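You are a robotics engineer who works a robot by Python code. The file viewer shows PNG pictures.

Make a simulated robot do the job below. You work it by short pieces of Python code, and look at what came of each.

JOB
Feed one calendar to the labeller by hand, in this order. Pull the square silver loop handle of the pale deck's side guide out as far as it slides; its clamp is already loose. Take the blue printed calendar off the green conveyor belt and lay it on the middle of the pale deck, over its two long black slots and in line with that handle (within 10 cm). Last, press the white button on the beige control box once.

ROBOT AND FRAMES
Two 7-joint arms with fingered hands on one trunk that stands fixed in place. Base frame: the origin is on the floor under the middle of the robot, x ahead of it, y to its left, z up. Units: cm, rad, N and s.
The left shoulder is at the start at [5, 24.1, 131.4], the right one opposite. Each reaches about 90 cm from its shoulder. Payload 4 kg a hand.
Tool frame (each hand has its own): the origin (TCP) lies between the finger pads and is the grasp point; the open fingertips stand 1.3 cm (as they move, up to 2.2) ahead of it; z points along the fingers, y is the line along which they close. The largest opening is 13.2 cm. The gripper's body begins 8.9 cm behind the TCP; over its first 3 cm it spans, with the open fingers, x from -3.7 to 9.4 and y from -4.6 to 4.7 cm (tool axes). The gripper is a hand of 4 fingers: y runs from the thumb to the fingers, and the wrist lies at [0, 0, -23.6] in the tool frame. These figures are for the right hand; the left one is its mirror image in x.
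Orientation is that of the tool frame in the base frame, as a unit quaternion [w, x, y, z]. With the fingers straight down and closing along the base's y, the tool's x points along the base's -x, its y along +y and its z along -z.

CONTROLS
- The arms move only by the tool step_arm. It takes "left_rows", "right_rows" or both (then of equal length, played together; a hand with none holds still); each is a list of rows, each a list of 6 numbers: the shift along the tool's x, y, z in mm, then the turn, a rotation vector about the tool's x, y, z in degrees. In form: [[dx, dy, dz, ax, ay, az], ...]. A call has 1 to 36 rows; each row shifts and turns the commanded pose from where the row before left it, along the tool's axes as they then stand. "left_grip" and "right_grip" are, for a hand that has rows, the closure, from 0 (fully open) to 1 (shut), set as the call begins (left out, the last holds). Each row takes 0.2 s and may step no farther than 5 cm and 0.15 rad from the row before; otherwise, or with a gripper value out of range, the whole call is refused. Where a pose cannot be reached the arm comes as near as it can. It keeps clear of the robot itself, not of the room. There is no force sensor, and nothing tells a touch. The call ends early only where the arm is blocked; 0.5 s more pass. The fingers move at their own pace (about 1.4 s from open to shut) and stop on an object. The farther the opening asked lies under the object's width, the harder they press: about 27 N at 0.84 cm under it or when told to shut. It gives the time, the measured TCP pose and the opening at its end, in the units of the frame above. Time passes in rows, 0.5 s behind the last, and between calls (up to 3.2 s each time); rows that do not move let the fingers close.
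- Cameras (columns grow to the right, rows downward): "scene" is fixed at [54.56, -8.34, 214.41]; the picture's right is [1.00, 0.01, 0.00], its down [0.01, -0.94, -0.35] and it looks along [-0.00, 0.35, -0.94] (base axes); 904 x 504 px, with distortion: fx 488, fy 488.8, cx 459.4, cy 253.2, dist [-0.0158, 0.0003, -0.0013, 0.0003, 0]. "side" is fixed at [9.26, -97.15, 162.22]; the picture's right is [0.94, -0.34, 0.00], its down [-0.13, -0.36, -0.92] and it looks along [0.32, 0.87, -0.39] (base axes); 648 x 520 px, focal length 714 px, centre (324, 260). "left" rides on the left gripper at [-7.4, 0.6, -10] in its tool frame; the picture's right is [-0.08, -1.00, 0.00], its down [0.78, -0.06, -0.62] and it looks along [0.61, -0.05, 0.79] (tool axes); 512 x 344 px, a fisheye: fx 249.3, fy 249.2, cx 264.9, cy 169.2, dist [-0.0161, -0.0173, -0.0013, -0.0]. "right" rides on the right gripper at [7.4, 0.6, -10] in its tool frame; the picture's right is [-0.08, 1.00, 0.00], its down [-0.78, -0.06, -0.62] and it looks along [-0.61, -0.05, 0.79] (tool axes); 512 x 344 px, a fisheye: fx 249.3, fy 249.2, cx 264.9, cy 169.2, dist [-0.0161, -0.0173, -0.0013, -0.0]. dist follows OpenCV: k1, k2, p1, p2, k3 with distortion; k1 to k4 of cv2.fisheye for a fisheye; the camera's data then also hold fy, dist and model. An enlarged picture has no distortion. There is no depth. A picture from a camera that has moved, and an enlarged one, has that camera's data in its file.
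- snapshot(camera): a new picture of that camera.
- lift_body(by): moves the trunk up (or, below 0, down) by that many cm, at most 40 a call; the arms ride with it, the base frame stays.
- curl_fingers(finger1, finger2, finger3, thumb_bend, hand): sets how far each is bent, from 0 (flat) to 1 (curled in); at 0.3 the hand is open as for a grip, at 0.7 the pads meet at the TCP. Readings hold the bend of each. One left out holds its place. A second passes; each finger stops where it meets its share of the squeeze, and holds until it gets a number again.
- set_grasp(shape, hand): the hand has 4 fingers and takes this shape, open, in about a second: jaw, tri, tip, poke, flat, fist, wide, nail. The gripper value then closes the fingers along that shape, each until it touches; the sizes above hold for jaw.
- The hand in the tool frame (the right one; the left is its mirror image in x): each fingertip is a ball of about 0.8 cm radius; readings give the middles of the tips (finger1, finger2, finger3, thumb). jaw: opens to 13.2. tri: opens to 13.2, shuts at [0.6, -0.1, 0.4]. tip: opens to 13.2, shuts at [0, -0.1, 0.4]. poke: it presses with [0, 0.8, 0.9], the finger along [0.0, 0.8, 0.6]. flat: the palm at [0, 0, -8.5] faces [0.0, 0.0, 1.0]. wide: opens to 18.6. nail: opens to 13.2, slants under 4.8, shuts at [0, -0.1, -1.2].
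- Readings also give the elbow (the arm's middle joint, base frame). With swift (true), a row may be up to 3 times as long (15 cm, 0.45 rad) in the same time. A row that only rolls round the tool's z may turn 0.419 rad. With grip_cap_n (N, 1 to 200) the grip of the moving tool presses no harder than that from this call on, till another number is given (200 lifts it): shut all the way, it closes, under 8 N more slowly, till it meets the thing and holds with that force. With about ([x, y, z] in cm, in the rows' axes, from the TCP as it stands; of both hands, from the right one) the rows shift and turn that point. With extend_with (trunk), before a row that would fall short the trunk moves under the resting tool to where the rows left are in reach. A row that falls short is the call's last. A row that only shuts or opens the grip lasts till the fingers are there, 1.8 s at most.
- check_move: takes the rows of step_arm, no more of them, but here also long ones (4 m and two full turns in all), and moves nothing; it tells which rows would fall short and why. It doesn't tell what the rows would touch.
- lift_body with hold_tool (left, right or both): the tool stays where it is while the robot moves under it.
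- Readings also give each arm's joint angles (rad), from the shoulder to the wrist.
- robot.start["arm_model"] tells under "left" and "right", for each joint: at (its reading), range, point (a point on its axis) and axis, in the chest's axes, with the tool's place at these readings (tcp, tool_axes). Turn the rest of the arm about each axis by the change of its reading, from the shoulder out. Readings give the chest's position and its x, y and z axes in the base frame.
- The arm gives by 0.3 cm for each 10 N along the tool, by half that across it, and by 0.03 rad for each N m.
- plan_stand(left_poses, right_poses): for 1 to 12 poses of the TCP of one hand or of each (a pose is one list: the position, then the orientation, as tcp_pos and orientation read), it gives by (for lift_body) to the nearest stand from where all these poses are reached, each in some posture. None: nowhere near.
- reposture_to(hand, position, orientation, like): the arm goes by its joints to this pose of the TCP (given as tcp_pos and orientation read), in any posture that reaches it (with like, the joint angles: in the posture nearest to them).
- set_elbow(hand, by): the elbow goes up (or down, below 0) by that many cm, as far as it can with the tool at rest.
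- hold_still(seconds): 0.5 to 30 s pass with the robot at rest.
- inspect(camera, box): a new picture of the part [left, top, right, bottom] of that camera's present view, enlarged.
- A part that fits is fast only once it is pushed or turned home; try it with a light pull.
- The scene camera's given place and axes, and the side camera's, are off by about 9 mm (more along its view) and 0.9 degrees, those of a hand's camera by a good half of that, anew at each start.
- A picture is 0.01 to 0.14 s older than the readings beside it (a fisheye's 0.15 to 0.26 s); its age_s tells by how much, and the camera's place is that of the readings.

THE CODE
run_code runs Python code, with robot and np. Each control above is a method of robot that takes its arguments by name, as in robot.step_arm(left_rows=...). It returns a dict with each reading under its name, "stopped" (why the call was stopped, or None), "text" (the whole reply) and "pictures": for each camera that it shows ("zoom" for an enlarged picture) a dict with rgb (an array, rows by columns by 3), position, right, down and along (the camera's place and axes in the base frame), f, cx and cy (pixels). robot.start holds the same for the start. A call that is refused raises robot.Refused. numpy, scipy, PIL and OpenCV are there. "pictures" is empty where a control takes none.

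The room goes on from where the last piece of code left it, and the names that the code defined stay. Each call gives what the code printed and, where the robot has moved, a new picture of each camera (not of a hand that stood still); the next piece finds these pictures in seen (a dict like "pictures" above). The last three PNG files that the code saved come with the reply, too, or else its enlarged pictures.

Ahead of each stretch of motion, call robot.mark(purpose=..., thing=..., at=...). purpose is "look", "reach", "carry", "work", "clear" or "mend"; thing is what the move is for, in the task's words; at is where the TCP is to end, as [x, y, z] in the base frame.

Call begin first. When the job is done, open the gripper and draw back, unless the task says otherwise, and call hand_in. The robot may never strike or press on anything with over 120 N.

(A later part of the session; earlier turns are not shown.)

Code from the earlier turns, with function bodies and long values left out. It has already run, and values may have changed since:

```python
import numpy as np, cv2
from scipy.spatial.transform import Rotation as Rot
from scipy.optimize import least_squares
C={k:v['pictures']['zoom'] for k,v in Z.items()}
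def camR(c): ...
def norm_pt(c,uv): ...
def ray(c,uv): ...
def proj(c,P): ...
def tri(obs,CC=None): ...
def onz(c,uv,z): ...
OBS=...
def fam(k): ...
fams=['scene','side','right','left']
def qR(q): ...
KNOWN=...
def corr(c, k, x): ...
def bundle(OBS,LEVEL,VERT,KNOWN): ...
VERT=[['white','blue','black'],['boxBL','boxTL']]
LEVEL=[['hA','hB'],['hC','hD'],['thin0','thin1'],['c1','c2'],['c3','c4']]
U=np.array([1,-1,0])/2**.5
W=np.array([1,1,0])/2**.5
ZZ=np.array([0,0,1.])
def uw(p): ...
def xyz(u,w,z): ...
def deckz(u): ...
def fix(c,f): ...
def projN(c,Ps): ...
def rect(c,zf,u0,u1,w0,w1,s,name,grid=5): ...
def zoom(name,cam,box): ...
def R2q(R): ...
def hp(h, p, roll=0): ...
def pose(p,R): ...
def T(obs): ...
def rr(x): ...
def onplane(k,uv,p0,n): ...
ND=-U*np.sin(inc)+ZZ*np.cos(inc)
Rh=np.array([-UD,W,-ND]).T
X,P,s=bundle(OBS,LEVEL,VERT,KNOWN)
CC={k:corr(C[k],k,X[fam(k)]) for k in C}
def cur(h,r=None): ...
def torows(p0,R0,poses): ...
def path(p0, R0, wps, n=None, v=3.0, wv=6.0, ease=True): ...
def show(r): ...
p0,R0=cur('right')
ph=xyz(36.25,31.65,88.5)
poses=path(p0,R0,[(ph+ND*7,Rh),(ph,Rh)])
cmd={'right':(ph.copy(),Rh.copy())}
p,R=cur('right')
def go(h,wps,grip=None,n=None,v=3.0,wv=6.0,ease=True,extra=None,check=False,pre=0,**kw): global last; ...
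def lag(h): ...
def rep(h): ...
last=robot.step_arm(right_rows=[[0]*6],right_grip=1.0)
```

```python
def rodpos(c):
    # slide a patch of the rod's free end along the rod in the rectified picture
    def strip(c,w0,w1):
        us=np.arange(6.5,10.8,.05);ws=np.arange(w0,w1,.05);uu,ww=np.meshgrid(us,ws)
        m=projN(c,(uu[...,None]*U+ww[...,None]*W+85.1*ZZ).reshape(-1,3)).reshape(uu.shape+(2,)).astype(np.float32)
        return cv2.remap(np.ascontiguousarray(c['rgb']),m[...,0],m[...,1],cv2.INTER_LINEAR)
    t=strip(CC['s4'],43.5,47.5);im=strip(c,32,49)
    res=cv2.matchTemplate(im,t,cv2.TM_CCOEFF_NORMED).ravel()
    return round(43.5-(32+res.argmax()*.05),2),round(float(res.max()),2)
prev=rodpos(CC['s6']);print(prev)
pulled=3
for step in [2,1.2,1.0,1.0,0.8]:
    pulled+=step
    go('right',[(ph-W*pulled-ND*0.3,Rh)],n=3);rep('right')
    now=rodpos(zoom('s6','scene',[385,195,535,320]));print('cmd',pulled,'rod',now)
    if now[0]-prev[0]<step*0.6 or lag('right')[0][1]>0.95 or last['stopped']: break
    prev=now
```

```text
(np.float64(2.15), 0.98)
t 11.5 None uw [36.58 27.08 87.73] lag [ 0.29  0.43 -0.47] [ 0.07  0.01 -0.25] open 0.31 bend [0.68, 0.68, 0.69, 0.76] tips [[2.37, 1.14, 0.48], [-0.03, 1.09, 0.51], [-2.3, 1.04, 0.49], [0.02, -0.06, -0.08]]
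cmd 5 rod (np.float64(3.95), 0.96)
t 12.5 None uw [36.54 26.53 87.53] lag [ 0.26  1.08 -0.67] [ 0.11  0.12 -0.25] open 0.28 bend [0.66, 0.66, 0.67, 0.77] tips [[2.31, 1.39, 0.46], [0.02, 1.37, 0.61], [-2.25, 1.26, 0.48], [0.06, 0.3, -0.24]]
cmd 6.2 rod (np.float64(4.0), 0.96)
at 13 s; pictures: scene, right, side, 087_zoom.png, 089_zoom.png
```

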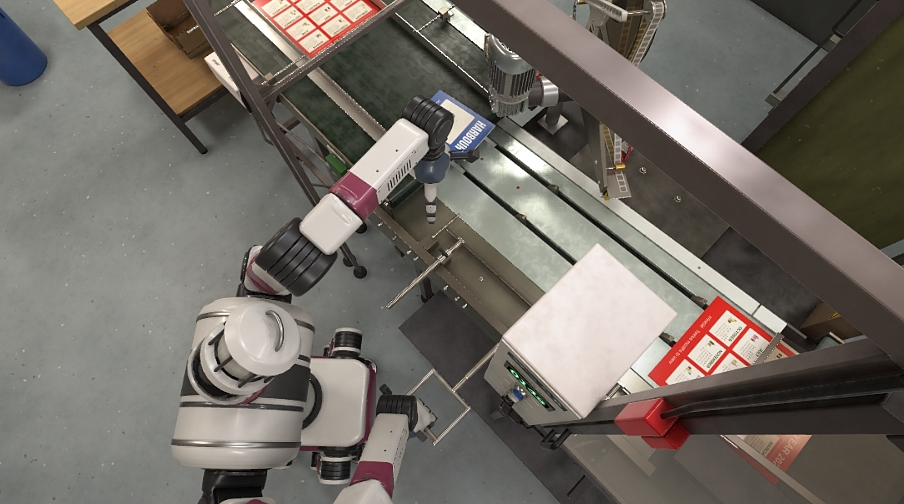

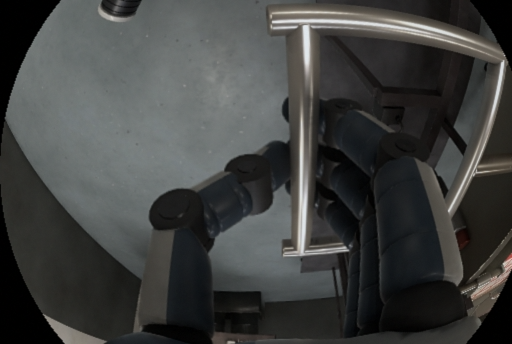

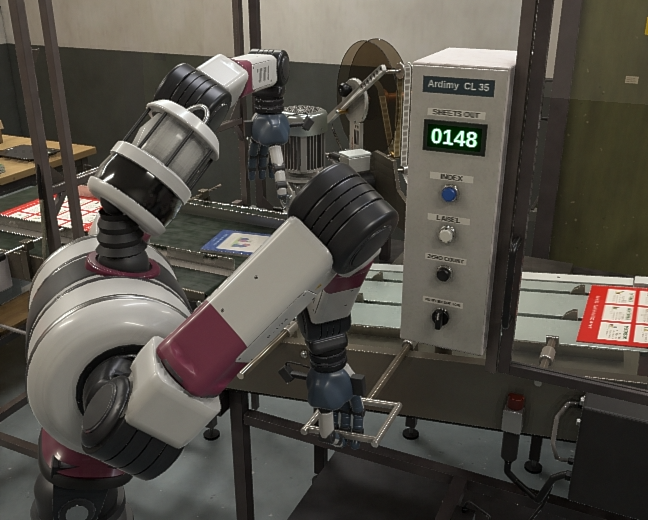

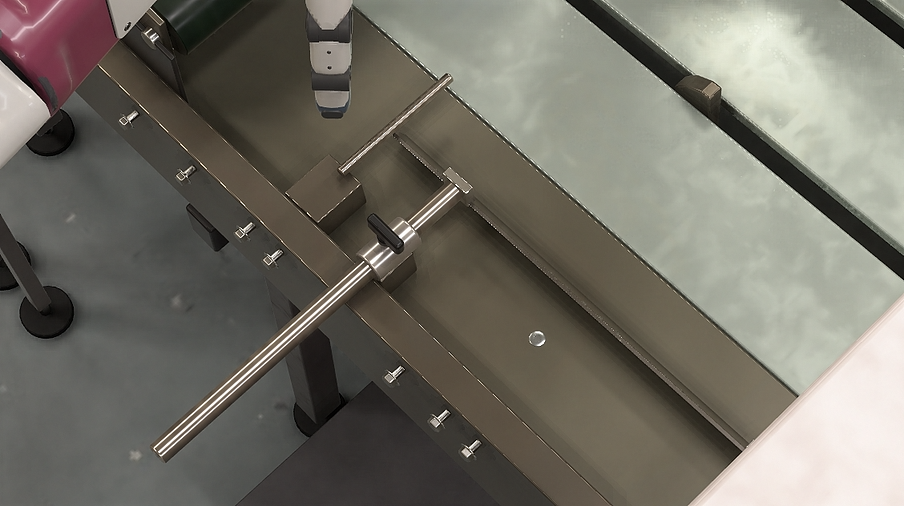

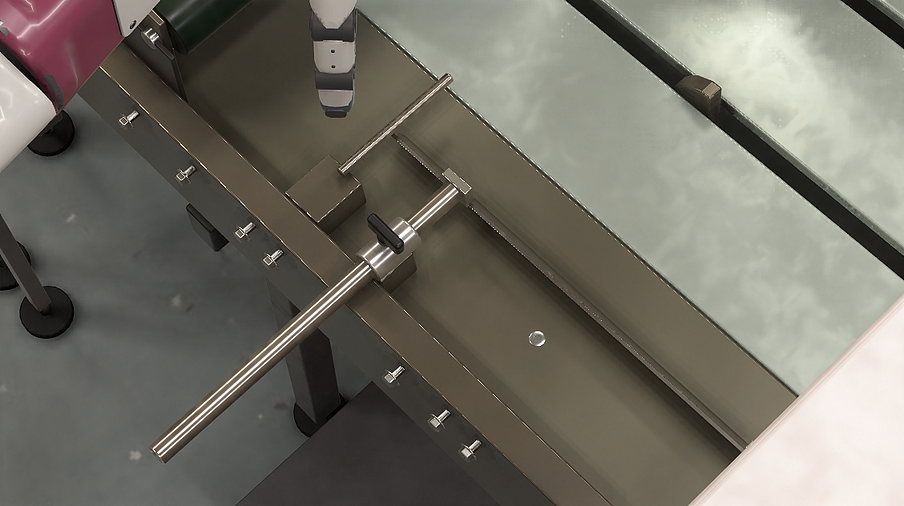

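```python
pr=ph-W*4.4
pend=pr+ND*9+U*1.5
robot.mark(purpose='clear',thing='square silver loop handle',at=pend.tolist())
p0,R0=cmd['right']
poses=[(p0+(pr-ND*.3-p0)*a,Rh) for a in (.4,.8,1.)]
poses+=path(poses[-1][0],Rh,[(pr+ND*4,Rh),(pend,Rh)],n=6)
last=robot.step_arm(right_rows=torows(p0,R0,poses),right_grip=0.5);cmd['right']=poses[-1];show(last)
print(rodpos(zoom('s6','scene',[385,195,535,320])))
# calendar frame
cl=(P['c3']-P['c1']+P['c4']-P['c2']);cl[2]=0;cl/=np.linalg.norm(cl);cs=np.array([cl[1],-cl[0],0])
print(np.degrees(np.arctan2(cl[1],cl[0])),cs)
G=P['c1']+cl*1.9+cs*3.8;G[2]=90.05;print(G,uw(G))
cmd['left']=cur('left')
go('left',[([58,58,103.5],hp(108,20))],check=True)
```

```text
t 14.8 stopped None
left [ 48.02  41.74 118.13] uw [  4.44  63.47 118.13] z [ 0.  0. -1.] y [-0.  1.  0.] open 13.17 bend [0.3, 0.3, 0.3, 0.3] 
   q [2.965, -0.284, -1.004, 1.588, 0.531, -1.532, 0.618] elbow [28.4, 16.9, 140.09] 
   tips [[-2.32, 7.36, 0.45], [-0.08, 7.36, 0.48], [2.28, 7.44, 0.6], [-0.04, -7.6, 0.4]]
right [45.41 -6.91 97.23] uw [37.   27.22 97.23] z [ 0.09 -0.09 -0.99] y [ 0.7   0.71 -0.  ] open 6.55 bend [0.5, 0.5, 0.5, 0.5] 
   q [2.749, 0.281, 0.962, 2.103, -0.969, -1.072, 0.599] elbow [34.65, -31.42, 136.31] 
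   tips [[2.32, 4.11, 0.49], [-0.07, 4.13, 0.46], [-2.25, 4.11, 0.55], [-0.03, -4.36, 0.33]]
chest [10.17, -0.01, 111.29]
(np.float64(4.0), 0.96)
143.4861423040426 [0.6 0.8 0. ]
[55.93 69.77 90.05] [-9.78 88.89 90.05]
15 left hand would fall short: row 2, 3, 4, 5, 6, 7, 8, 9, 10, 11, 12, 13, 14, 15 (row 2: the arm would meet the robot's body; short by 0.9 cm and 0.052 rad; another posture of the arm reaches the last pose; with extend_with the robot looks for a place from which the rows are in reach)
left fingertips at the last pose, as now bent (base frame): [[59.3, 61.7, 110.3], [57.1, 61.0, 110.3], [54.9, 60.3, 110.3], [58.7, 56.0, 96.3]]
at 15 s; pictures: scene, right, side, 092_zoom.png
```

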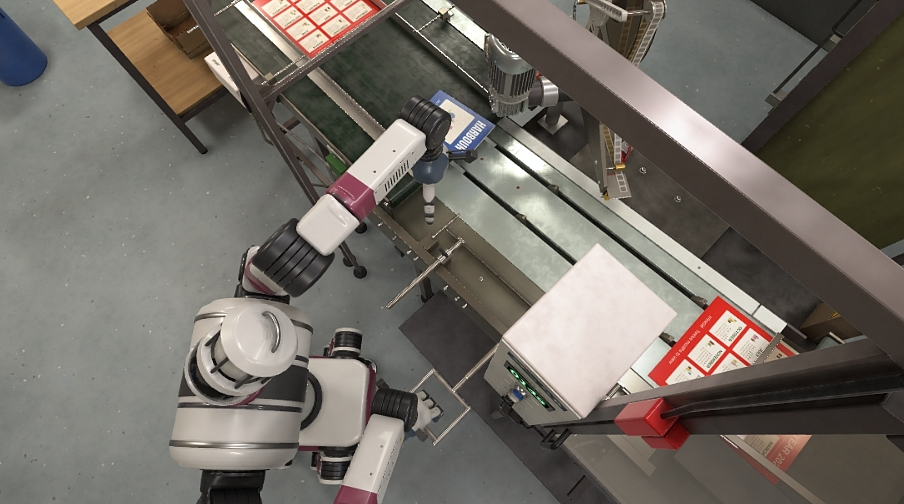

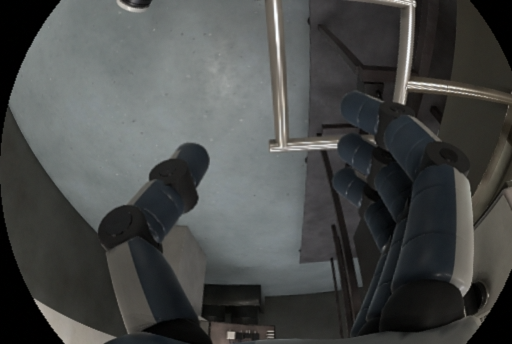

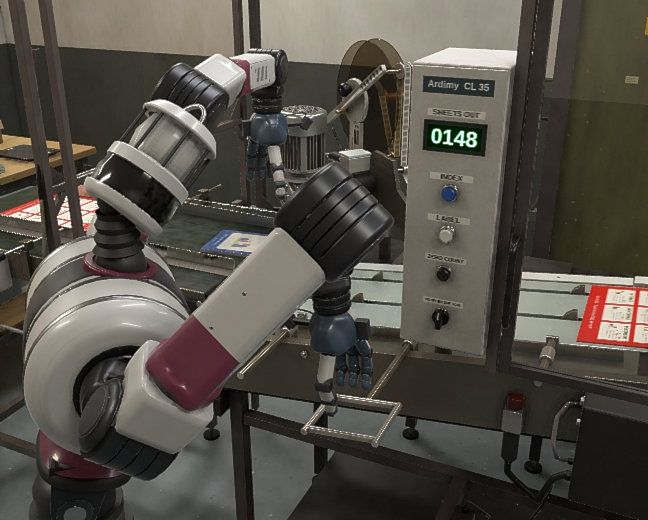

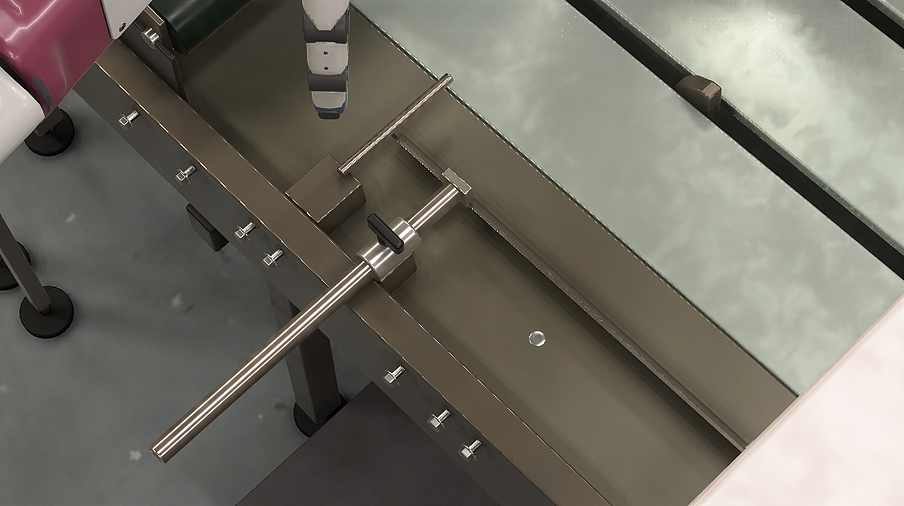

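```python
AM=robot.start['arm_model']
def chest(r=None):
    r=r or last
    return np.array(r['chest position'],float),np.array(r['chest axes'],float).T
def fk(h,q,ch):
    m=AM[h];R=np.eye(3);t=np.zeros(3);pts=[]
    for i in range(7):
        a=np.array(m['axis'][i]);a=a/np.linalg.norm(a);p=np.array(m['point'][i])
        pts.append(R@p+t)
        Ri=Rot.from_rotvec(a*(q[i]-m['at'][i])).as_matrix()
        t=R@(p-Ri@p)+t;R=R@Ri
    c,Rc=ch
    return Rc@(R@np.array(m['tcp'])+t)+c,Rc@R@np.array(m['tool_axes']).T,[Rc@p+c for p in pts]
for h in ['left','right']:
    p,R,pts=fk(h,last[h+'_joint angles'],chest());print(p,cur(h)[0],pts[3],last[h+'_elbow'])
def ik(h,p,R,ch,q0,elb=None,we=.03):
    rg=np.array(AM[h]['range'])
    def f(q):
        pp,RR,pts=fk(h,q,ch);r=list(pp-p)+list(20*Rot.from_matrix(R.T@RR).as_rotvec())
        if elb is not None: r+=list(we*(pts[3]-elb))
        else: r+=list(.02*(q-q0))
        return r
    s=least_squares(f,np.clip(q0,rg[:,0]+1e-3,rg[:,1]-1e-3),bounds=(rg[:,0],rg[:,1]))
    pp,RR,pts=fk(h,s.x,ch);return s.x,np.linalg.norm(pp-p),pts[3]
ch20=chest();ch30=(np.array([16.5,0,101.5]),Rot.from_euler('y',27,degrees=True).as_matrix())
q0=np.array(last['left_joint angles'])
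for nm,p,R,ch in [('mid',[58,58,103.5],hp(108,20),ch20),('pick',G,hp(120,18),ch30),('carry',[70,48,94],hp(70,12),ch30),('pl',[84.3,37.6,88],hp(21,25),ch30),('pl2',[84.3,37.6,86],hp(21,55),ch30)]:
    for e in [[35,25,140],[30,50,130],[25,70,110]]:
        print(nm,*ik('left',np.array(p,float),R,ch,q0,np.array(e,float)))
for wps in [[([52,55,115],hp(95,70)),([58,58,103.5],hp(108,20))],[([54,58,114],hp(95,55)),([58,60,103.5],hp(108,20))],[([54,48,110],hp(95,80)),([58,58,103.5],hp(108,20))],[([56,52,112],hp(95,70)),([58,60,103.5],hp(112,20))]]:
    go('left',wps,check=True)
```

```text
[ 48.03  41.95 117.94] [ 48.02  41.74 118.13] [ 28.42  16.95 140.22] [28.4, 16.9, 140.09]
[45.37 -6.82 97.24] [45.41 -6.91 97.23] [ 34.44 -31.25 135.97] [34.65, -31.42, 136.31]
mid [ 2.53  0.09 -0.27  1.41 -1.13 -1.3   2.24] 0.01126424822492516 [ 40.43  27.95 129.95]
mid [ 2.44  0.68  0.57  1.41 -1.89 -1.95  2.27] 0.009973835102771465 [ 36.51  44.53 123.91]
mid [ 2.4   0.73  0.67  1.41 -1.97 -2.01  2.25] 0.025275883978391138 [ 36.25  45.65 122.55]
pick [ 2.65  0.31 -0.41  1.34 -1.18 -1.27  2.27] 0.027527823518859018 [ 46.48  35.65 116.68]
pick [ 2.72  0.71  0.11  1.34 -1.71 -1.71  2.33] 0.01872177013166839 [ 40.7   46.2  114.62]
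pick [ 2.55  0.99  0.64  1.34 -2.14 -2.01  2.21] 0.018113118638856257 [ 37.32  51.75 108.41]
carry [ 2.9   0.03 -0.04  1.88 -1.81 -1.19  2.6 ] 0.015253209250680709 [ 43.09  25.38 124.47]
carry [ 2.78  0.56  0.45  1.88 -2.18 -1.72  2.36] 0.016897653039568635 [ 42.08  41.33 118.61]
carry [ 2.46  0.85  0.97  1.88 -2.53 -2.01  2.07] 0.02710196552545622 [ 41.34  48.3  108.99]
pl [ 2.83  0.07 -0.11  1.77  0.39  0.57 -0.2 ] 0.017495248132294954 [ 44.54  26.71 122.75]
pl [ 2.75  0.58  0.4   1.77  0.57  0.84 -0.98] 0.01722511441977082 [ 42.31  42.04 117.58]
pl [ 2.26  0.94  1.2   1.77  0.47  1.12 -1.54] 0.02268443082032451 [ 40.53  50.16 104.38]
pl2 [ 2.81  0.09 -0.15  1.41 -0.24 -0.33  0.42] 0.0195893914533439 [ 45.03  27.53 122.04]
pl2 [ 2.73  0.54  0.47  1.41 -1.41 -0.72  1.1 ] 0.019563237410008986 [ 43.31  40.64 117.57]
pl2 [ 2.31  0.82  1.29  1.41 -1.9  -1.17  1.05] 0.028034804450719958 [ 43.22  47.13 106.55]
17 left hand would fall short: row 10 (row 10: the arm would meet the robot's body; short by 0.6 cm and 0.052 rad; another posture of the arm reaches the last pose; with extend_with the robot looks for a place from which the rows are in reach)
left fingertips at the last pose, as now bent (base frame): [[59.3, 61.7, 110.3], [57.1, 61.0, 110.3], [54.9, 60.3, 110.3], [58.7, 56.0, 96.3]]
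16 left hand would fall short: row 10 (row 10: the arm would meet the robot's body; short by 0.7 cm and 0.035 rad; another posture of the arm reaches the last pose; with extend_with the robot looks for a place from which the rows are in reach)
left fingertips at the last pose, as now bent (base frame): [[59.3, 63.7, 110.3], [57.1, 63.0, 110.3], [54.9, 62.3, 110.3], [58.7, 58.0, 96.3]]
18 left hand would fall short: row 9 (row 9: the arm would meet the robot's body; short by 1.3 cm and 0.087 rad; another posture of the arm reaches the last pose; with extend_with the robot looks for a place from which the rows are in reach)
left fingertips at the last pose, as now bent (base frame): [[59.3, 61.7, 110.3], [57.1, 61.0, 110.3], [54.9, 60.3, 110.3], [58.7, 56.0, 96.3]]
17 every row is in reach
left fingertips at the last pose, as now bent (base frame): [[59.0, 63.8, 110.3], [56.9, 62.9, 110.3], [54.8, 62.1, 110.3], [58.8, 58.1, 96.2]]
at 15 s; pictures: scene, side
```

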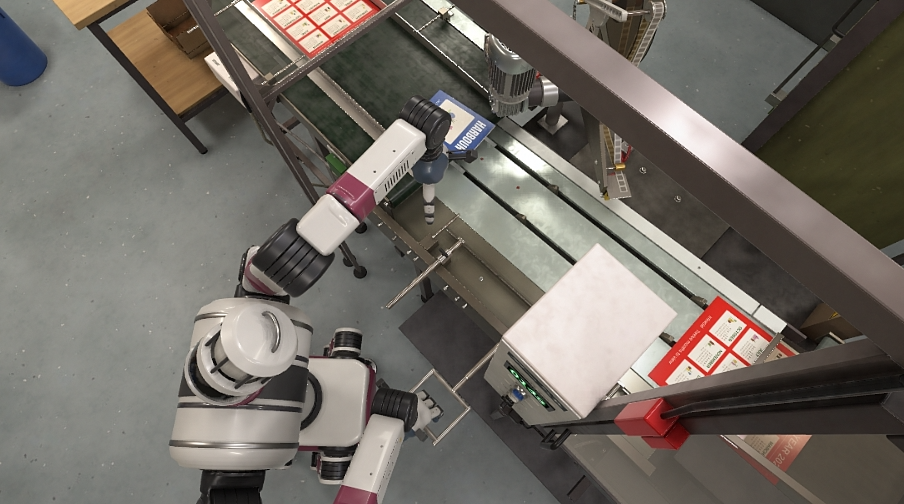

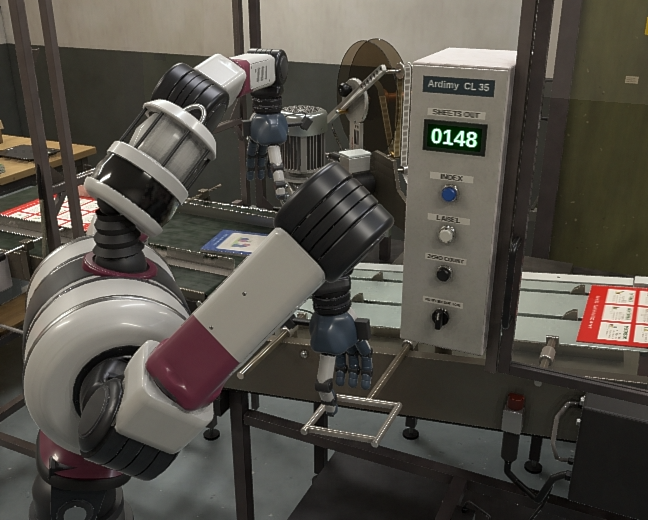

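```python
pm=np.array([58.5,59.5,103.]);Rm=hp(114,20)
qm,e,el=ik('left',pm,Rm,ch20,q0,np.array([35,41,128.]),we=.02);print(qm,e,el)
for a in np.linspace(0,1,11):
    q=q0+(qm-q0)*a;p,R,pts=fk('left',q,ch20)
    ext=[p+R@np.array(t) for t in [(0,7.4,.5),(0,-7.6,.5),(-9.4,.6,-10)]]
    print(round(a,1),p,'z',R[:,2],'elb',pts[3],'wr',pts[5],'motor d',np.round([np.linalg.norm(x[:2]-[66,78]) for x in ext],1),'zmin',round(min(x[2] for x in ext),1))
q=qm
for nm,p,R in [('pre',pm-[0,0,10],Rm),('pick',G,hp(120,18)),('c1',[62,60,93],hp(110,12)),('c2',[70,46,94],hp(70,14)),('c3',[76,36,92],hp(35,18)),('pl',[84.3,37.6,89],hp(21,22)),('pl1',[84.3,37.6,87],hp(21,40)),('pl2',[84.3,37.6,86],hp(21,55)),('pl3',[84.3,37.6,86],hp(21,70))]:
    q,e,el=ik('left',np.array(p,float),R,ch30,q,np.array([40,43,118.]),we=.02);print(nm,q,round(e,2),el)
```

```text
[ 2.44  0.52  0.31  1.23 -1.63 -1.8   2.26] 0.002200524190528689 [ 38.96  40.24 125.06]
0.0 [ 48.03  41.95 117.94] z [-0.  0. -1.] elb [ 28.42  16.95 140.22] wr [ 48.08  41.94 141.57] motor d [33.8 47.2 36.5] zmin 117.4
0.1 [ 46.44  42.89 114.1 ] z [-0.25  0.02 -0.97] elb [ 30.44  19.44 139.52] wr [ 52.32  42.41 136.98] motor d [34.2 46.9 35.1] zmin 113.4
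0.2 [ 45.25  44.23 111.35] z [-0.45  0.08 -0.89] elb [ 32.3   21.9  138.55] wr [ 55.87  42.38 132.38] motor d [34.  46.1 33.9] zmin 110.0
0.3 [ 44.78  45.93 109.36] z [-0.59  0.17 -0.79] elb [ 33.98  24.34 137.34] wr [ 58.77  41.96 127.98] motor d [33.  44.8 32.6] zmin 107.2
0.4 [ 45.17  47.89 107.8 ] z [-0.67  0.28 -0.68] elb [ 35.44  26.74 135.93] wr [ 61.1   41.26 123.94] motor d [31.2 42.8 31.1] zmin 104.8
0.5 [ 46.4   49.96 106.47] z [-0.7   0.4  -0.59] elb [ 36.68  29.11 134.35] wr [ 62.94  40.42 120.39] motor d [28.8 40.2 29.5] zmin 102.5
0.6 [ 48.34  51.99 105.25] z [-0.68  0.52 -0.51] elb [ 37.67  31.43 132.63] wr [ 64.39  39.59 117.39] motor d [26.2 37.  27.9] zmin 100.4
0.7 [ 50.78  53.91 104.19] z [-0.62  0.63 -0.46] elb [ 38.4   33.71 130.81] wr [ 65.51  38.92 114.99] motor d [23.7 33.4 26.5] zmin 98.5
0.8 [ 53.46  55.75 103.38] z [-0.55  0.73 -0.41] elb [ 38.86  35.94 128.92] wr [ 66.39  38.56 113.17] motor d [21.4 29.5 25.4] zmin 96.9
0.9 [ 56.12  57.56 102.94] z [-0.46  0.8  -0.38] elb [ 39.05  38.11 126.99] wr [ 67.05  38.62 111.89] motor d [19.6 25.5 24.5] zmin 95.9
1.0 [ 58.5  59.5 103. ] z [-0.38  0.86 -0.34] elb [ 38.96  40.24 125.06] wr [ 67.53  39.22 111.08] motor d [18.  21.5 23.6] zmin 95.7
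pre [ 2.8   0.62  0.25  1.55 -1.66 -1.83  2.42] 0.0 [ 40.93  43.32 118.06]
pick [ 2.72  0.6  -0.04  1.34 -1.57 -1.59  2.33] 0.0 [ 42.27  43.49 115.96]
c1 [ 2.67  0.58  0.31  1.44 -1.8  -1.88  2.37] 0.0 [ 43.58  42.27 115.35]
c2 [ 2.73  0.6   0.58  1.88 -2.18 -1.8   2.32] 0.0 [ 42.41  42.25 117.22]
c3 [ 2.78  0.63  0.57  2.06 -2.5  -1.4   2.22] 0.0 [ 41.25  43.01 118.  ]
pl [ 2.75  0.61  0.42  1.79 -2.64 -0.9   2.18] 0.0 [ 42.11  42.66 117.18]
pl1 [ 2.75  0.61  0.48  1.63 -2.06 -0.72  1.66] 0.0 [ 41.95  42.66 117.41]
pl2 [ 2.7   0.59  0.55  1.41 -1.48 -0.77  1.11] 0.0 [ 43.24  41.76 116.51]
pl3 [ 2.58  0.52  0.64  1.07 -1.06 -1.03  0.68] 0.0 [ 45.89  39.5  114.32]
at 15 s; pictures: none, as the robot has not moved
```

```python
robot.mark(purpose='reach',thing='blue printed calendar',at=G.tolist())
last=robot.reposture_to(hand='left',position=pm.tolist(),orientation=[float(a) for a in R2q(Rm)],like=qm.tolist());show(last)
p,R=cur('left')
if last['stopped'] is None and np.linalg.norm(p-pm)<1:
    last=robot.lift_body(by=-10,hold_tool='right');show(last);print(last['chest axes'])
```

```text
t 18.5 stopped None
left [ 58.3   59.41 103.1 ] uw [ -0.78  83.23 103.1 ] z [-0.39  0.86 -0.34] y [-0.14  0.31  0.94] open 13.18 bend [0.3, 0.3, 0.3, 0.3] 
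   q [2.449, 0.473, 0.236, 1.229, -1.567, -1.754, 2.265] elbow [39.18, 38.89, 125.94] 
   tips [[-2.32, 7.36, 0.45], [-0.08, 7.36, 0.48], [2.28, 7.44, 0.6], [-0.04, -7.6, 0.4]]
right [45.38 -6.92 97.33] uw [36.98 27.2  97.33] z [ 0.09 -0.09 -0.99] y [ 0.7   0.71 -0.  ] open 6.55 bend [0.5, 0.5, 0.5, 0.5] 
   q [2.744, 0.281, 0.963, 2.103, -0.974, -1.075, 0.602] elbow [34.39, -31.22, 135.94] 
   tips [[2.32, 4.11, 0.49], [-0.07, 4.13, 0.46], [-2.25, 4.11, 0.55], [-0.03, -4.36, 0.33]]
chest [10.15, -0.04, 111.42]
t 20.7 stopped None
left [58.28 59.56 93.19] uw [-0.91 83.33 93.19] z [-0.38  0.86 -0.34] y [-0.14  0.31  0.94] open 13.18 bend [0.3, 0.3, 0.3, 0.3] 
   q [2.822, -0.143, -0.628, 1.604, -0.784, -1.033, 2.145] elbow [48.2, 21.09, 119.13] 
   tips [[-2.32, 7.36, 0.45], [-0.08, 7.36, 0.48], [2.28, 7.44, 0.6], [-0.04, -7.6, 0.4]]
right [45.29 -6.8  97.49] uw [36.83 27.22 97.49] z [ 0.09 -0.09 -0.99] y [ 0.71  0.71 -0.  ] open 6.55 bend [0.5, 0.5, 0.5, 0.5] 
   q [2.958, 0.457, 1.496, 2.143, -0.909, -1.536, 0.829] elbow [42.04, -36.39, 122.88] 
   tips [[2.32, 4.11, 0.49], [-0.07, 4.13, 0.46], [-2.25, 4.11, 0.55], [-0.03, -4.36, 0.33]]
chest [17.59, 0.06, 101.5]
[[0.825, -0.0001, -0.5651], [0.0, 1.0, -0.0001], [0.5651, 0.0, 0.825]]
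at 21 s; pictures: scene, left, side
```

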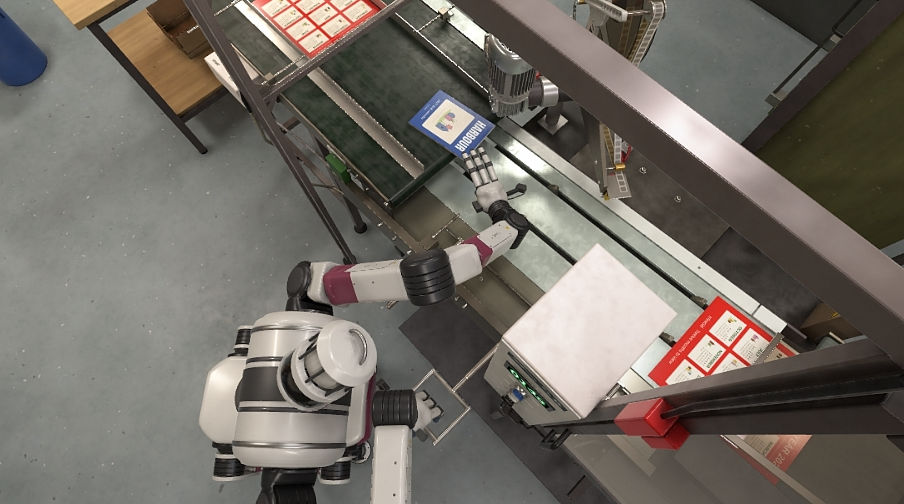

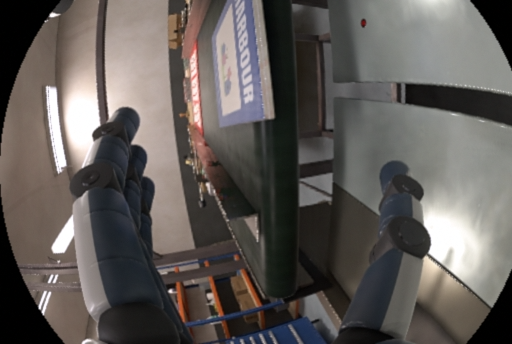

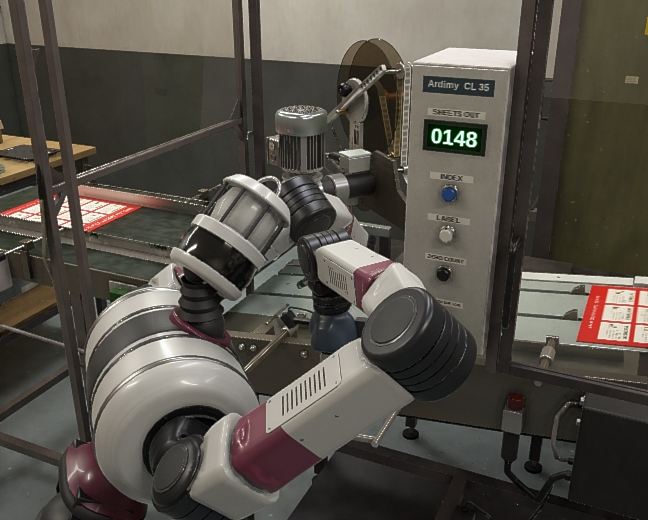

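```python
zoom('l7','left',[190,0,320,140])
zoom('s7','scene',[400,80,540,210])
for k in ['c1','c2','c3','c4']: print(k,proj(CC['l7'],P[k]),proj(CC['l7'],P[k]-[0,0,.8]),proj(CC['s7'],P[k]))
p,R=cur('left')
cL=fix(seen['left'],'left')
for t in last['left_fingertips']: print(proj(cL,p+R@t),proj(CC['s7'],p+R@t))
zoom('l8','left',[330,140,470,344]);
for t in last['left_fingertips']: print(proj(CC['l8'],p+R@t))
```

```text
c1 [321.14 444.94] [348.64 442.31] [430.55 311.2 ]
c2 [ 259.51 -225.59] [ 292.54 -218.28] [549.48 176.1 ]
c3 [179.79 469.38] [194.07 467.94] [212.23 164.16]
c4 [141.7  173.31] [157.32 173.82] [333.94  37.21]
[131.47 123.99] [489.88 270.79]
[140.27 159.58] [459.91 281.33]
[148.77 189.51] [427.59 290.84]
[402.57 176.22] [481.61 437.27]
[-99.23 -10.24]
[-86.8   25.96]
[-77.18  55.1 ]
[173.51  42.44]
at 21 s; pictures: 103_zoom.png, 104_zoom.png, 105_zoom.png
```

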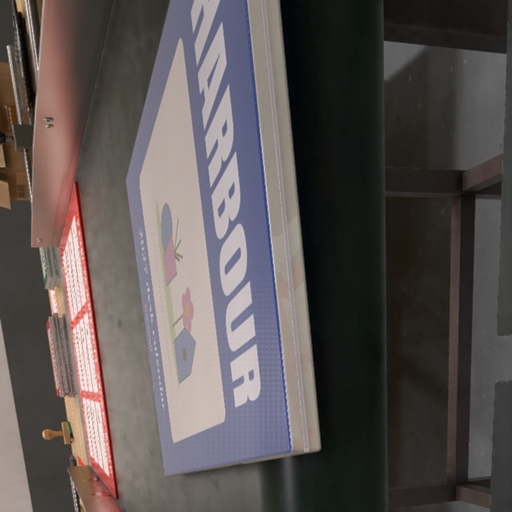

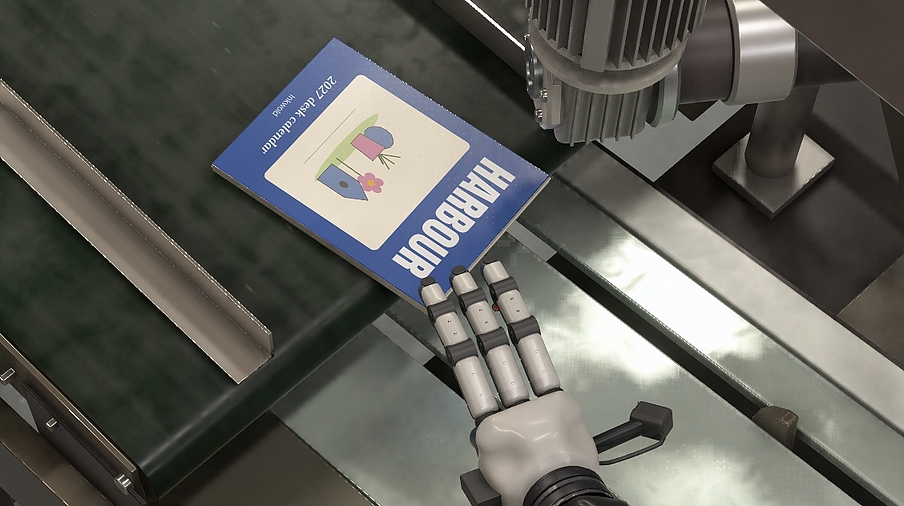

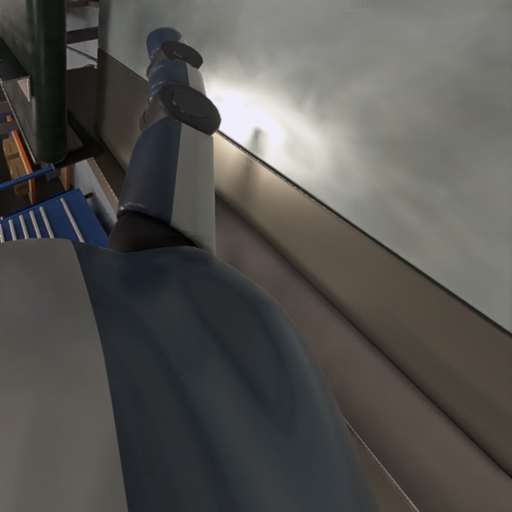

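```python
zoom('l9','left',[90,95,190,215]);
for t in last['left_fingertips']: print(proj(CC['l9'],p+R@t))
zoom('l10','left',[360,140,440,220]);
print(proj(CC['l10'],p+R@last['left_fingertips'][3]))
```

```text
[255.79 148.08]
[302.63 284.45]
[338.89 394.21]
[1283.29  346.54]
[234.55 230.59]
at 21 s; pictures: 106_zoom.png, 107_zoom.png
```

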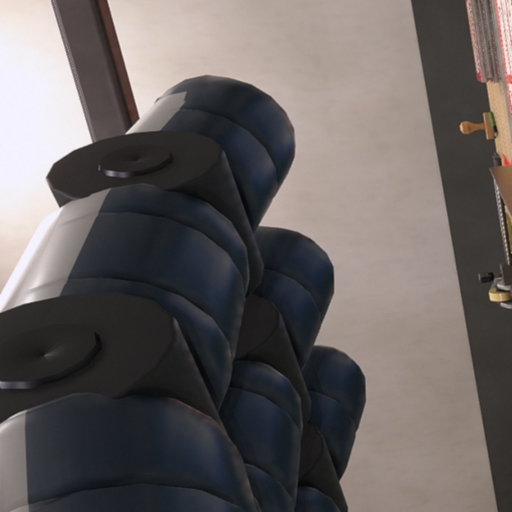

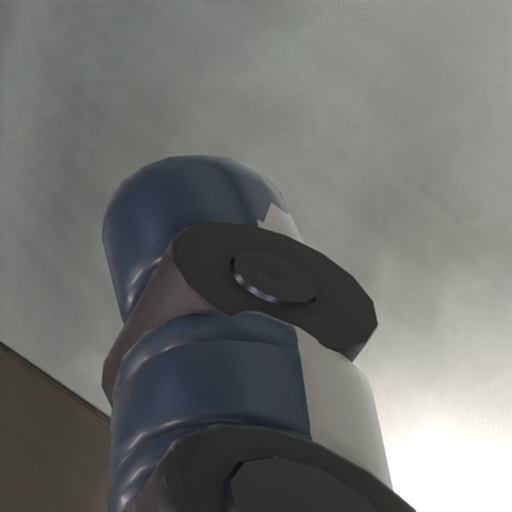

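```python
tp=[p+R@np.array(t) for t in last['left_fingertips']]
KNOWN+=[(tp[0],'l9',(219,141),5),(tp[1],'l9',(272,282),5),(tp[2],'l9',(310,395),5),(tp[3],'l10',(196,235),6)]
OBS['c1']+=[('l7',(292,453))]
OBS['c3']+=[('l7',(164,475)),('s7',(212,165))]
OBS['c4']+=[('l7',(127,178)),('s7',(334,37))]
OBS['c2']+=[('s7',(550,176))]
X,P,s=bundle(OBS,LEVEL,VERT,KNOWN)
for f in fams: print(f,np.degrees(X[f][:3]),X[f][3:])
CC={k:corr(C[k],k,X[fam(k)]) for k in C}
for n in ['c1','c2','c3','c4','red1','red2','white','lug1']: print(n,P[n],uw(P[n]),[ (k,np.round(proj(CC[k],P[n])-uv,1).tolist()) for k,uv in OBS[n]])
for p_,k,uv,s_ in KNOWN[-4:]: print(proj(CC[k],p_)-uv)
L=[]
for k,uv in [('l4',(202,166)),('l4',(343,309)),('l4',(472,452)),('d6',(112,483)),('d6',(345,310)),('d6',(455,225)),('s2',(200,463)),('s2',(300,386)),('s2',(400,303))]:
    o,d=ray(CC[k],uv);o=uw(o)[[0,2]];d=uw(d)[[0,2]];d/=np.linalg.norm(d);L.append((o,np.array([-d[1],d[0]])))
for uv in [(385,50),(387,450)]:
    o,d=ray(CC['l7'],uv);o=uw(o)[[0,2]];d=uw(d)[[0,2]];d/=np.linalg.norm(d);L.append((o,np.array([-d[1],d[0]])))
zb=P['c1'][2]-.8
s_=least_squares(lambda x:[(o-[x[0],zb-x[1]])@n-x[1] for o,n in L],[-13,2.5]);print('roller',s_.x,s_.fun)
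```

```text
scene [-0.01 -0.07 -0.7 ] [0.21 0.47 0.82]
side [-0.39 -0.01  0.22] [-0.19  0.11  0.14]
right [-0.08 -0.52  0.15] [-0.09  0.22  0.12]
left [-0.15 -0.49 -0.24] [ 0.41 -0.73  0.05]
c1 [55.17 65.31 90.87] [-7.16 85.19 90.87] [('s2', [-0.3, 0.4]), ('d2', [-0.9, 0.3]), ('l1', [-1.7, -0.2]), ('l6', [-1.6, 0.2]), ('d6', [0.1, -0.3]), ('l4', [-0.6, -1.1]), ('l7', [0.5, 0.9])]
c2 [64.02 77.23 90.87] [-9.34 99.88 90.87] [('s2', [-0.3, -0.1]), ('d2', [-0.3, -0.5]), ('l1', [0.5, -0.2]), ('r3', [3.3, 1.3]), ('l6', [-0.1, -0.5]), ('d6', [0.3, 1.1]), ('s7', [-0.4, 0.3])]
c3 [38.32 77.67 91.  ] [-27.83  82.01  91.  ] [('s2', [-0.8, -0.7]), ('d2', [0.4, -0.2]), ('l1', [0.2, -0.6]), ('l6', [0.1, 0.3]), ('d6', [0.4, -0.8]), ('l4', [0.7, 0.2]), ('l7', [1.9, 0.2]), ('s7', [-0.0, -0.9])]
c4 [47.19 89.65 90.98] [-30.02  96.76  90.98] [('d2', [0.9, -0.2]), ('l1', [0.1, 0.5]), ('l6', [0.0, -0.1]), ('d6', [-0.3, -0.6]), ('l7', [0.4, 0.1]), ('s7', [-0.1, -0.0])]
red1 [60.62 72.81 79.28] [-8.62 94.35 79.28] [('s2', [-0.3, 0.5]), ('d2', [0.1, -0.6]), ('l1', [0.3, 0.2]), ('l6', [-0.8, -0.4]), ('d6', [-0.2, 0.4])]
red2 [71.58 61.82 81.17] [ 6.91 94.33 81.17] [('s2', [-0.1, 0.2]), ('d2', [-0.4, 0.2]), ('l1', [1.1, 0.5]), ('l6', [-0.7, -0.6])]
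white [ 64.92  -1.93 120.  ] [ 47.27  44.55 120.  ] [('d3', [0.4, -0.3]), ('r2', [0.4, -0.4])]
lug1 [72.73 50.36 84.59] [15.82 87.04 84.59] [('d5', [-2.3, -0.1]), ('s4', [1.9, 0.7])]
[1.13 2.93]
[-1.09 -1.69]
[ 0.65 -4.89]
[-0.66 -4.67]
roller [-13.56   2.46] [-0.17  0.14 -0.18 -0.06  0.03 -0.06 -0.2   0.22  0.24  0.03  0.  ]
at 21 s; pictures: none, as the robot has not moved
```

```python
cl=(P['c3']-P['c1']+P['c4']-P['c2']);cl[2]=0;cl/=np.linalg.norm(cl);cs=np.array([cl[1],-cl[0],0])
hcal=np.degrees(np.arctan2(cl[1],cl[0]));print(hcal)
Rg=hp(120,9)
M=P['c1']+cl*2.2+cs*4.0-[0,0,.4]
G=M-Rg@np.array([0,-.1,.45]);print(G,uw(G))
cmd['left']=cur('left')
def intool(c,uv,p,R,x):
    o,d=ray(c,uv);o=R.T@(o-p);d=R.T@d;return o+d*(x-o[0])/d[0]
print('open distal',intool(CC['l10'],(273,275),p,R,-1.0),'mid',intool(CC['l8'],(190,103),p,R,-1.15))
# right hand at bend .52
pr_,Rr_=np.array([48.09,-3.36,88.45]),Rh
print('0.52 distal',intool(CC['r7'],(77,349),pr_,Rr_,1.0))
cr=dict(robot.start['pictures']['right']);cr=fix(cr,'right');p_,R_=cur('right',robot.start)
for nm,uv in [('.3 distal',(125,173)),('.3 mid',(122,221)),('.52 distal',(172,168)),('.52 mid',(120,220)),('.7 distal',(238,161)),('.7 mid',(168,203))]:
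    print(nm,intool(cr,uv,p_,R_,1.05))
wp=[(G-Rg[:,2]*4.5,Rg),(G,Rg),(G+[1,-1.5,2.5],hp(120,5)),([63,57,94],hp(115,8)),([70,45,94],hp(75,10)),([77,35,92],hp(30,14)),([84.3,37.6,89],hp(21.5,18)),([84.3,37.6,87],hp(21.5,40)),([84.3,37.6,86.5],hp(21.5,60))]
go('left',wp,n=36,ease=False,check=True)
```

```text
143.65510540461128
[55.99 69.46 90.64] [-9.53 88.7  90.64]
open distal [-1.   -7.11 -1.48] mid [-1.15 -5.74 -4.59]
0.52 distal [ 1.   -4.24 -2.03]
.3 distal [ 1.05 -6.87 -1.86]
.3 mid [ 1.05 -5.53 -4.9 ]
.52 distal [ 1.05 -4.27 -1.73]
.52 mid [ 1.05 -5.66 -4.85]
.7 distal [ 1.05 -1.24 -1.54]
.7 mid [ 1.05 -3.75 -3.94]
36 left hand would fall short: row 17, 18, 19, 20, 21, 22, 23, 24, 25 (row 17: the arm would meet the robot's body; short by 1.3 cm and 0.07 rad; another posture of the arm reaches the last pose; with extend_with the robot looks for a place from which the rows are in reach)
left fingertips at the last pose, as now bent (base frame): [[91.7, 38.0, 89.6], [90.8, 40.1, 89.6], [90.0, 42.3, 89.6], [78.7, 35.3, 82.2]]
at 21 s; pictures: scene, side
```

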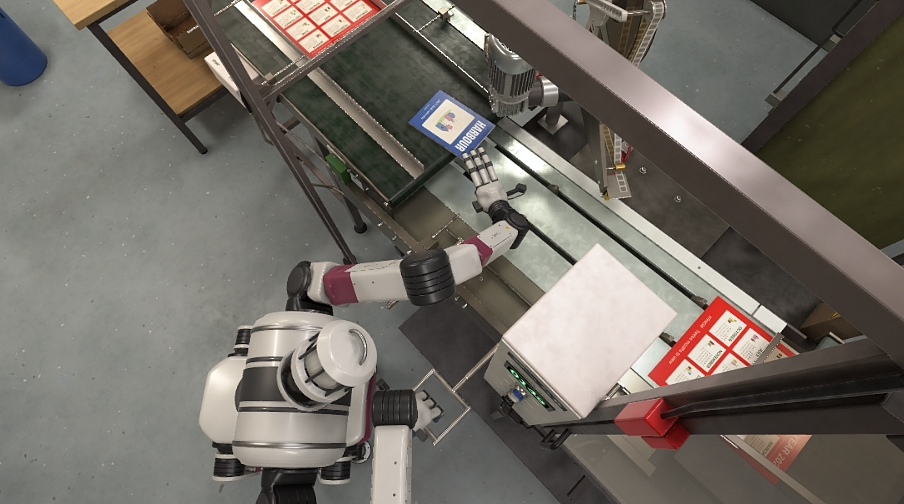

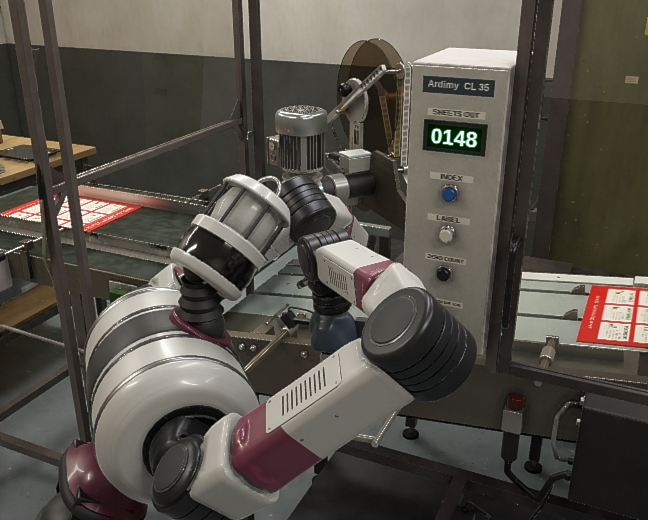

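```python
def fromwrist(x,y,zt,h,p_):
    R_=hp(h,p_);t=np.array([x,y,0.])+R_[:,2]*23.6;t[2]=zt;return (t,R_)
for nm,mid in [('a',[(68,42,93,116,7),(64,35,93,92,10),(60,33,92,60,14),(60,32,91.5,35,17)]),('b',[(68,42,93,116,7),(63,32,93,92,10),(58,30,92,60,14),(59,30,91.5,35,17)]),('c',[(68,44,93,116,7),(65,38,93,92,10),(61,36,92,60,14),(61,33,91.5,35,17)])]:
    wp=[(G-Rg[:,2]*4.5,Rg),(G,Rg),(G+[1,-1.5,2.],hp(120,5))]+[fromwrist(*m) for m in mid]+[([84.3,37.6,90.5],hp(21.5,20)),([84.3,37.6,88],hp(21.5,40)),([84.3,37.6,87.5],hp(21.5,55))]
    print(nm);go('left',wp,n=36,ease=False,check=True)
```

```text
a
36 left hand would fall short: row 21, 22, 23, 24, 25 (row 21: joint 1, 7 at its end (1 is at the shoulder); short by 1.5 cm and 0.07 rad; another posture of the arm reaches the last pose; with extend_with the robot looks for a place from which the rows are in reach)
left fingertips at the last pose, as now bent (base frame): [[91.4, 37.9, 91.2], [90.5, 40.0, 91.2], [89.7, 42.1, 91.2], [79.0, 35.4, 82.7]]
b
36 left hand would fall short: row 17, 18, 19, 20, 21, 22, 23 (row 17: the arm would meet the robot's body; short by 0.8 cm and 0.052 rad; another posture of the arm reaches the last pose; with extend_with the robot looks for a place from which the rows are in reach)
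left fingertips at the last pose, as now bent (base frame): [[91.4, 37.9, 91.2], [90.6, 40.0, 91.2], [89.7, 42.2, 91.1], [79.1, 35.4, 82.7]]
c
36 left hand would fall short: row 21, 22, 23, 24 (row 21: joint 1, 7 at its end (1 is at the shoulder); short by 1.0 cm and 0.052 rad; another posture of the arm reaches the last pose; with extend_with the robot looks for a place from which the rows are in reach)
left fingertips at the last pose, as now bent (base frame): [[91.4, 37.9, 91.2], [90.5, 40.0, 91.2], [89.7, 42.2, 91.2], [79.1, 35.4, 82.7]]
at 21 s; pictures: scene, side
```

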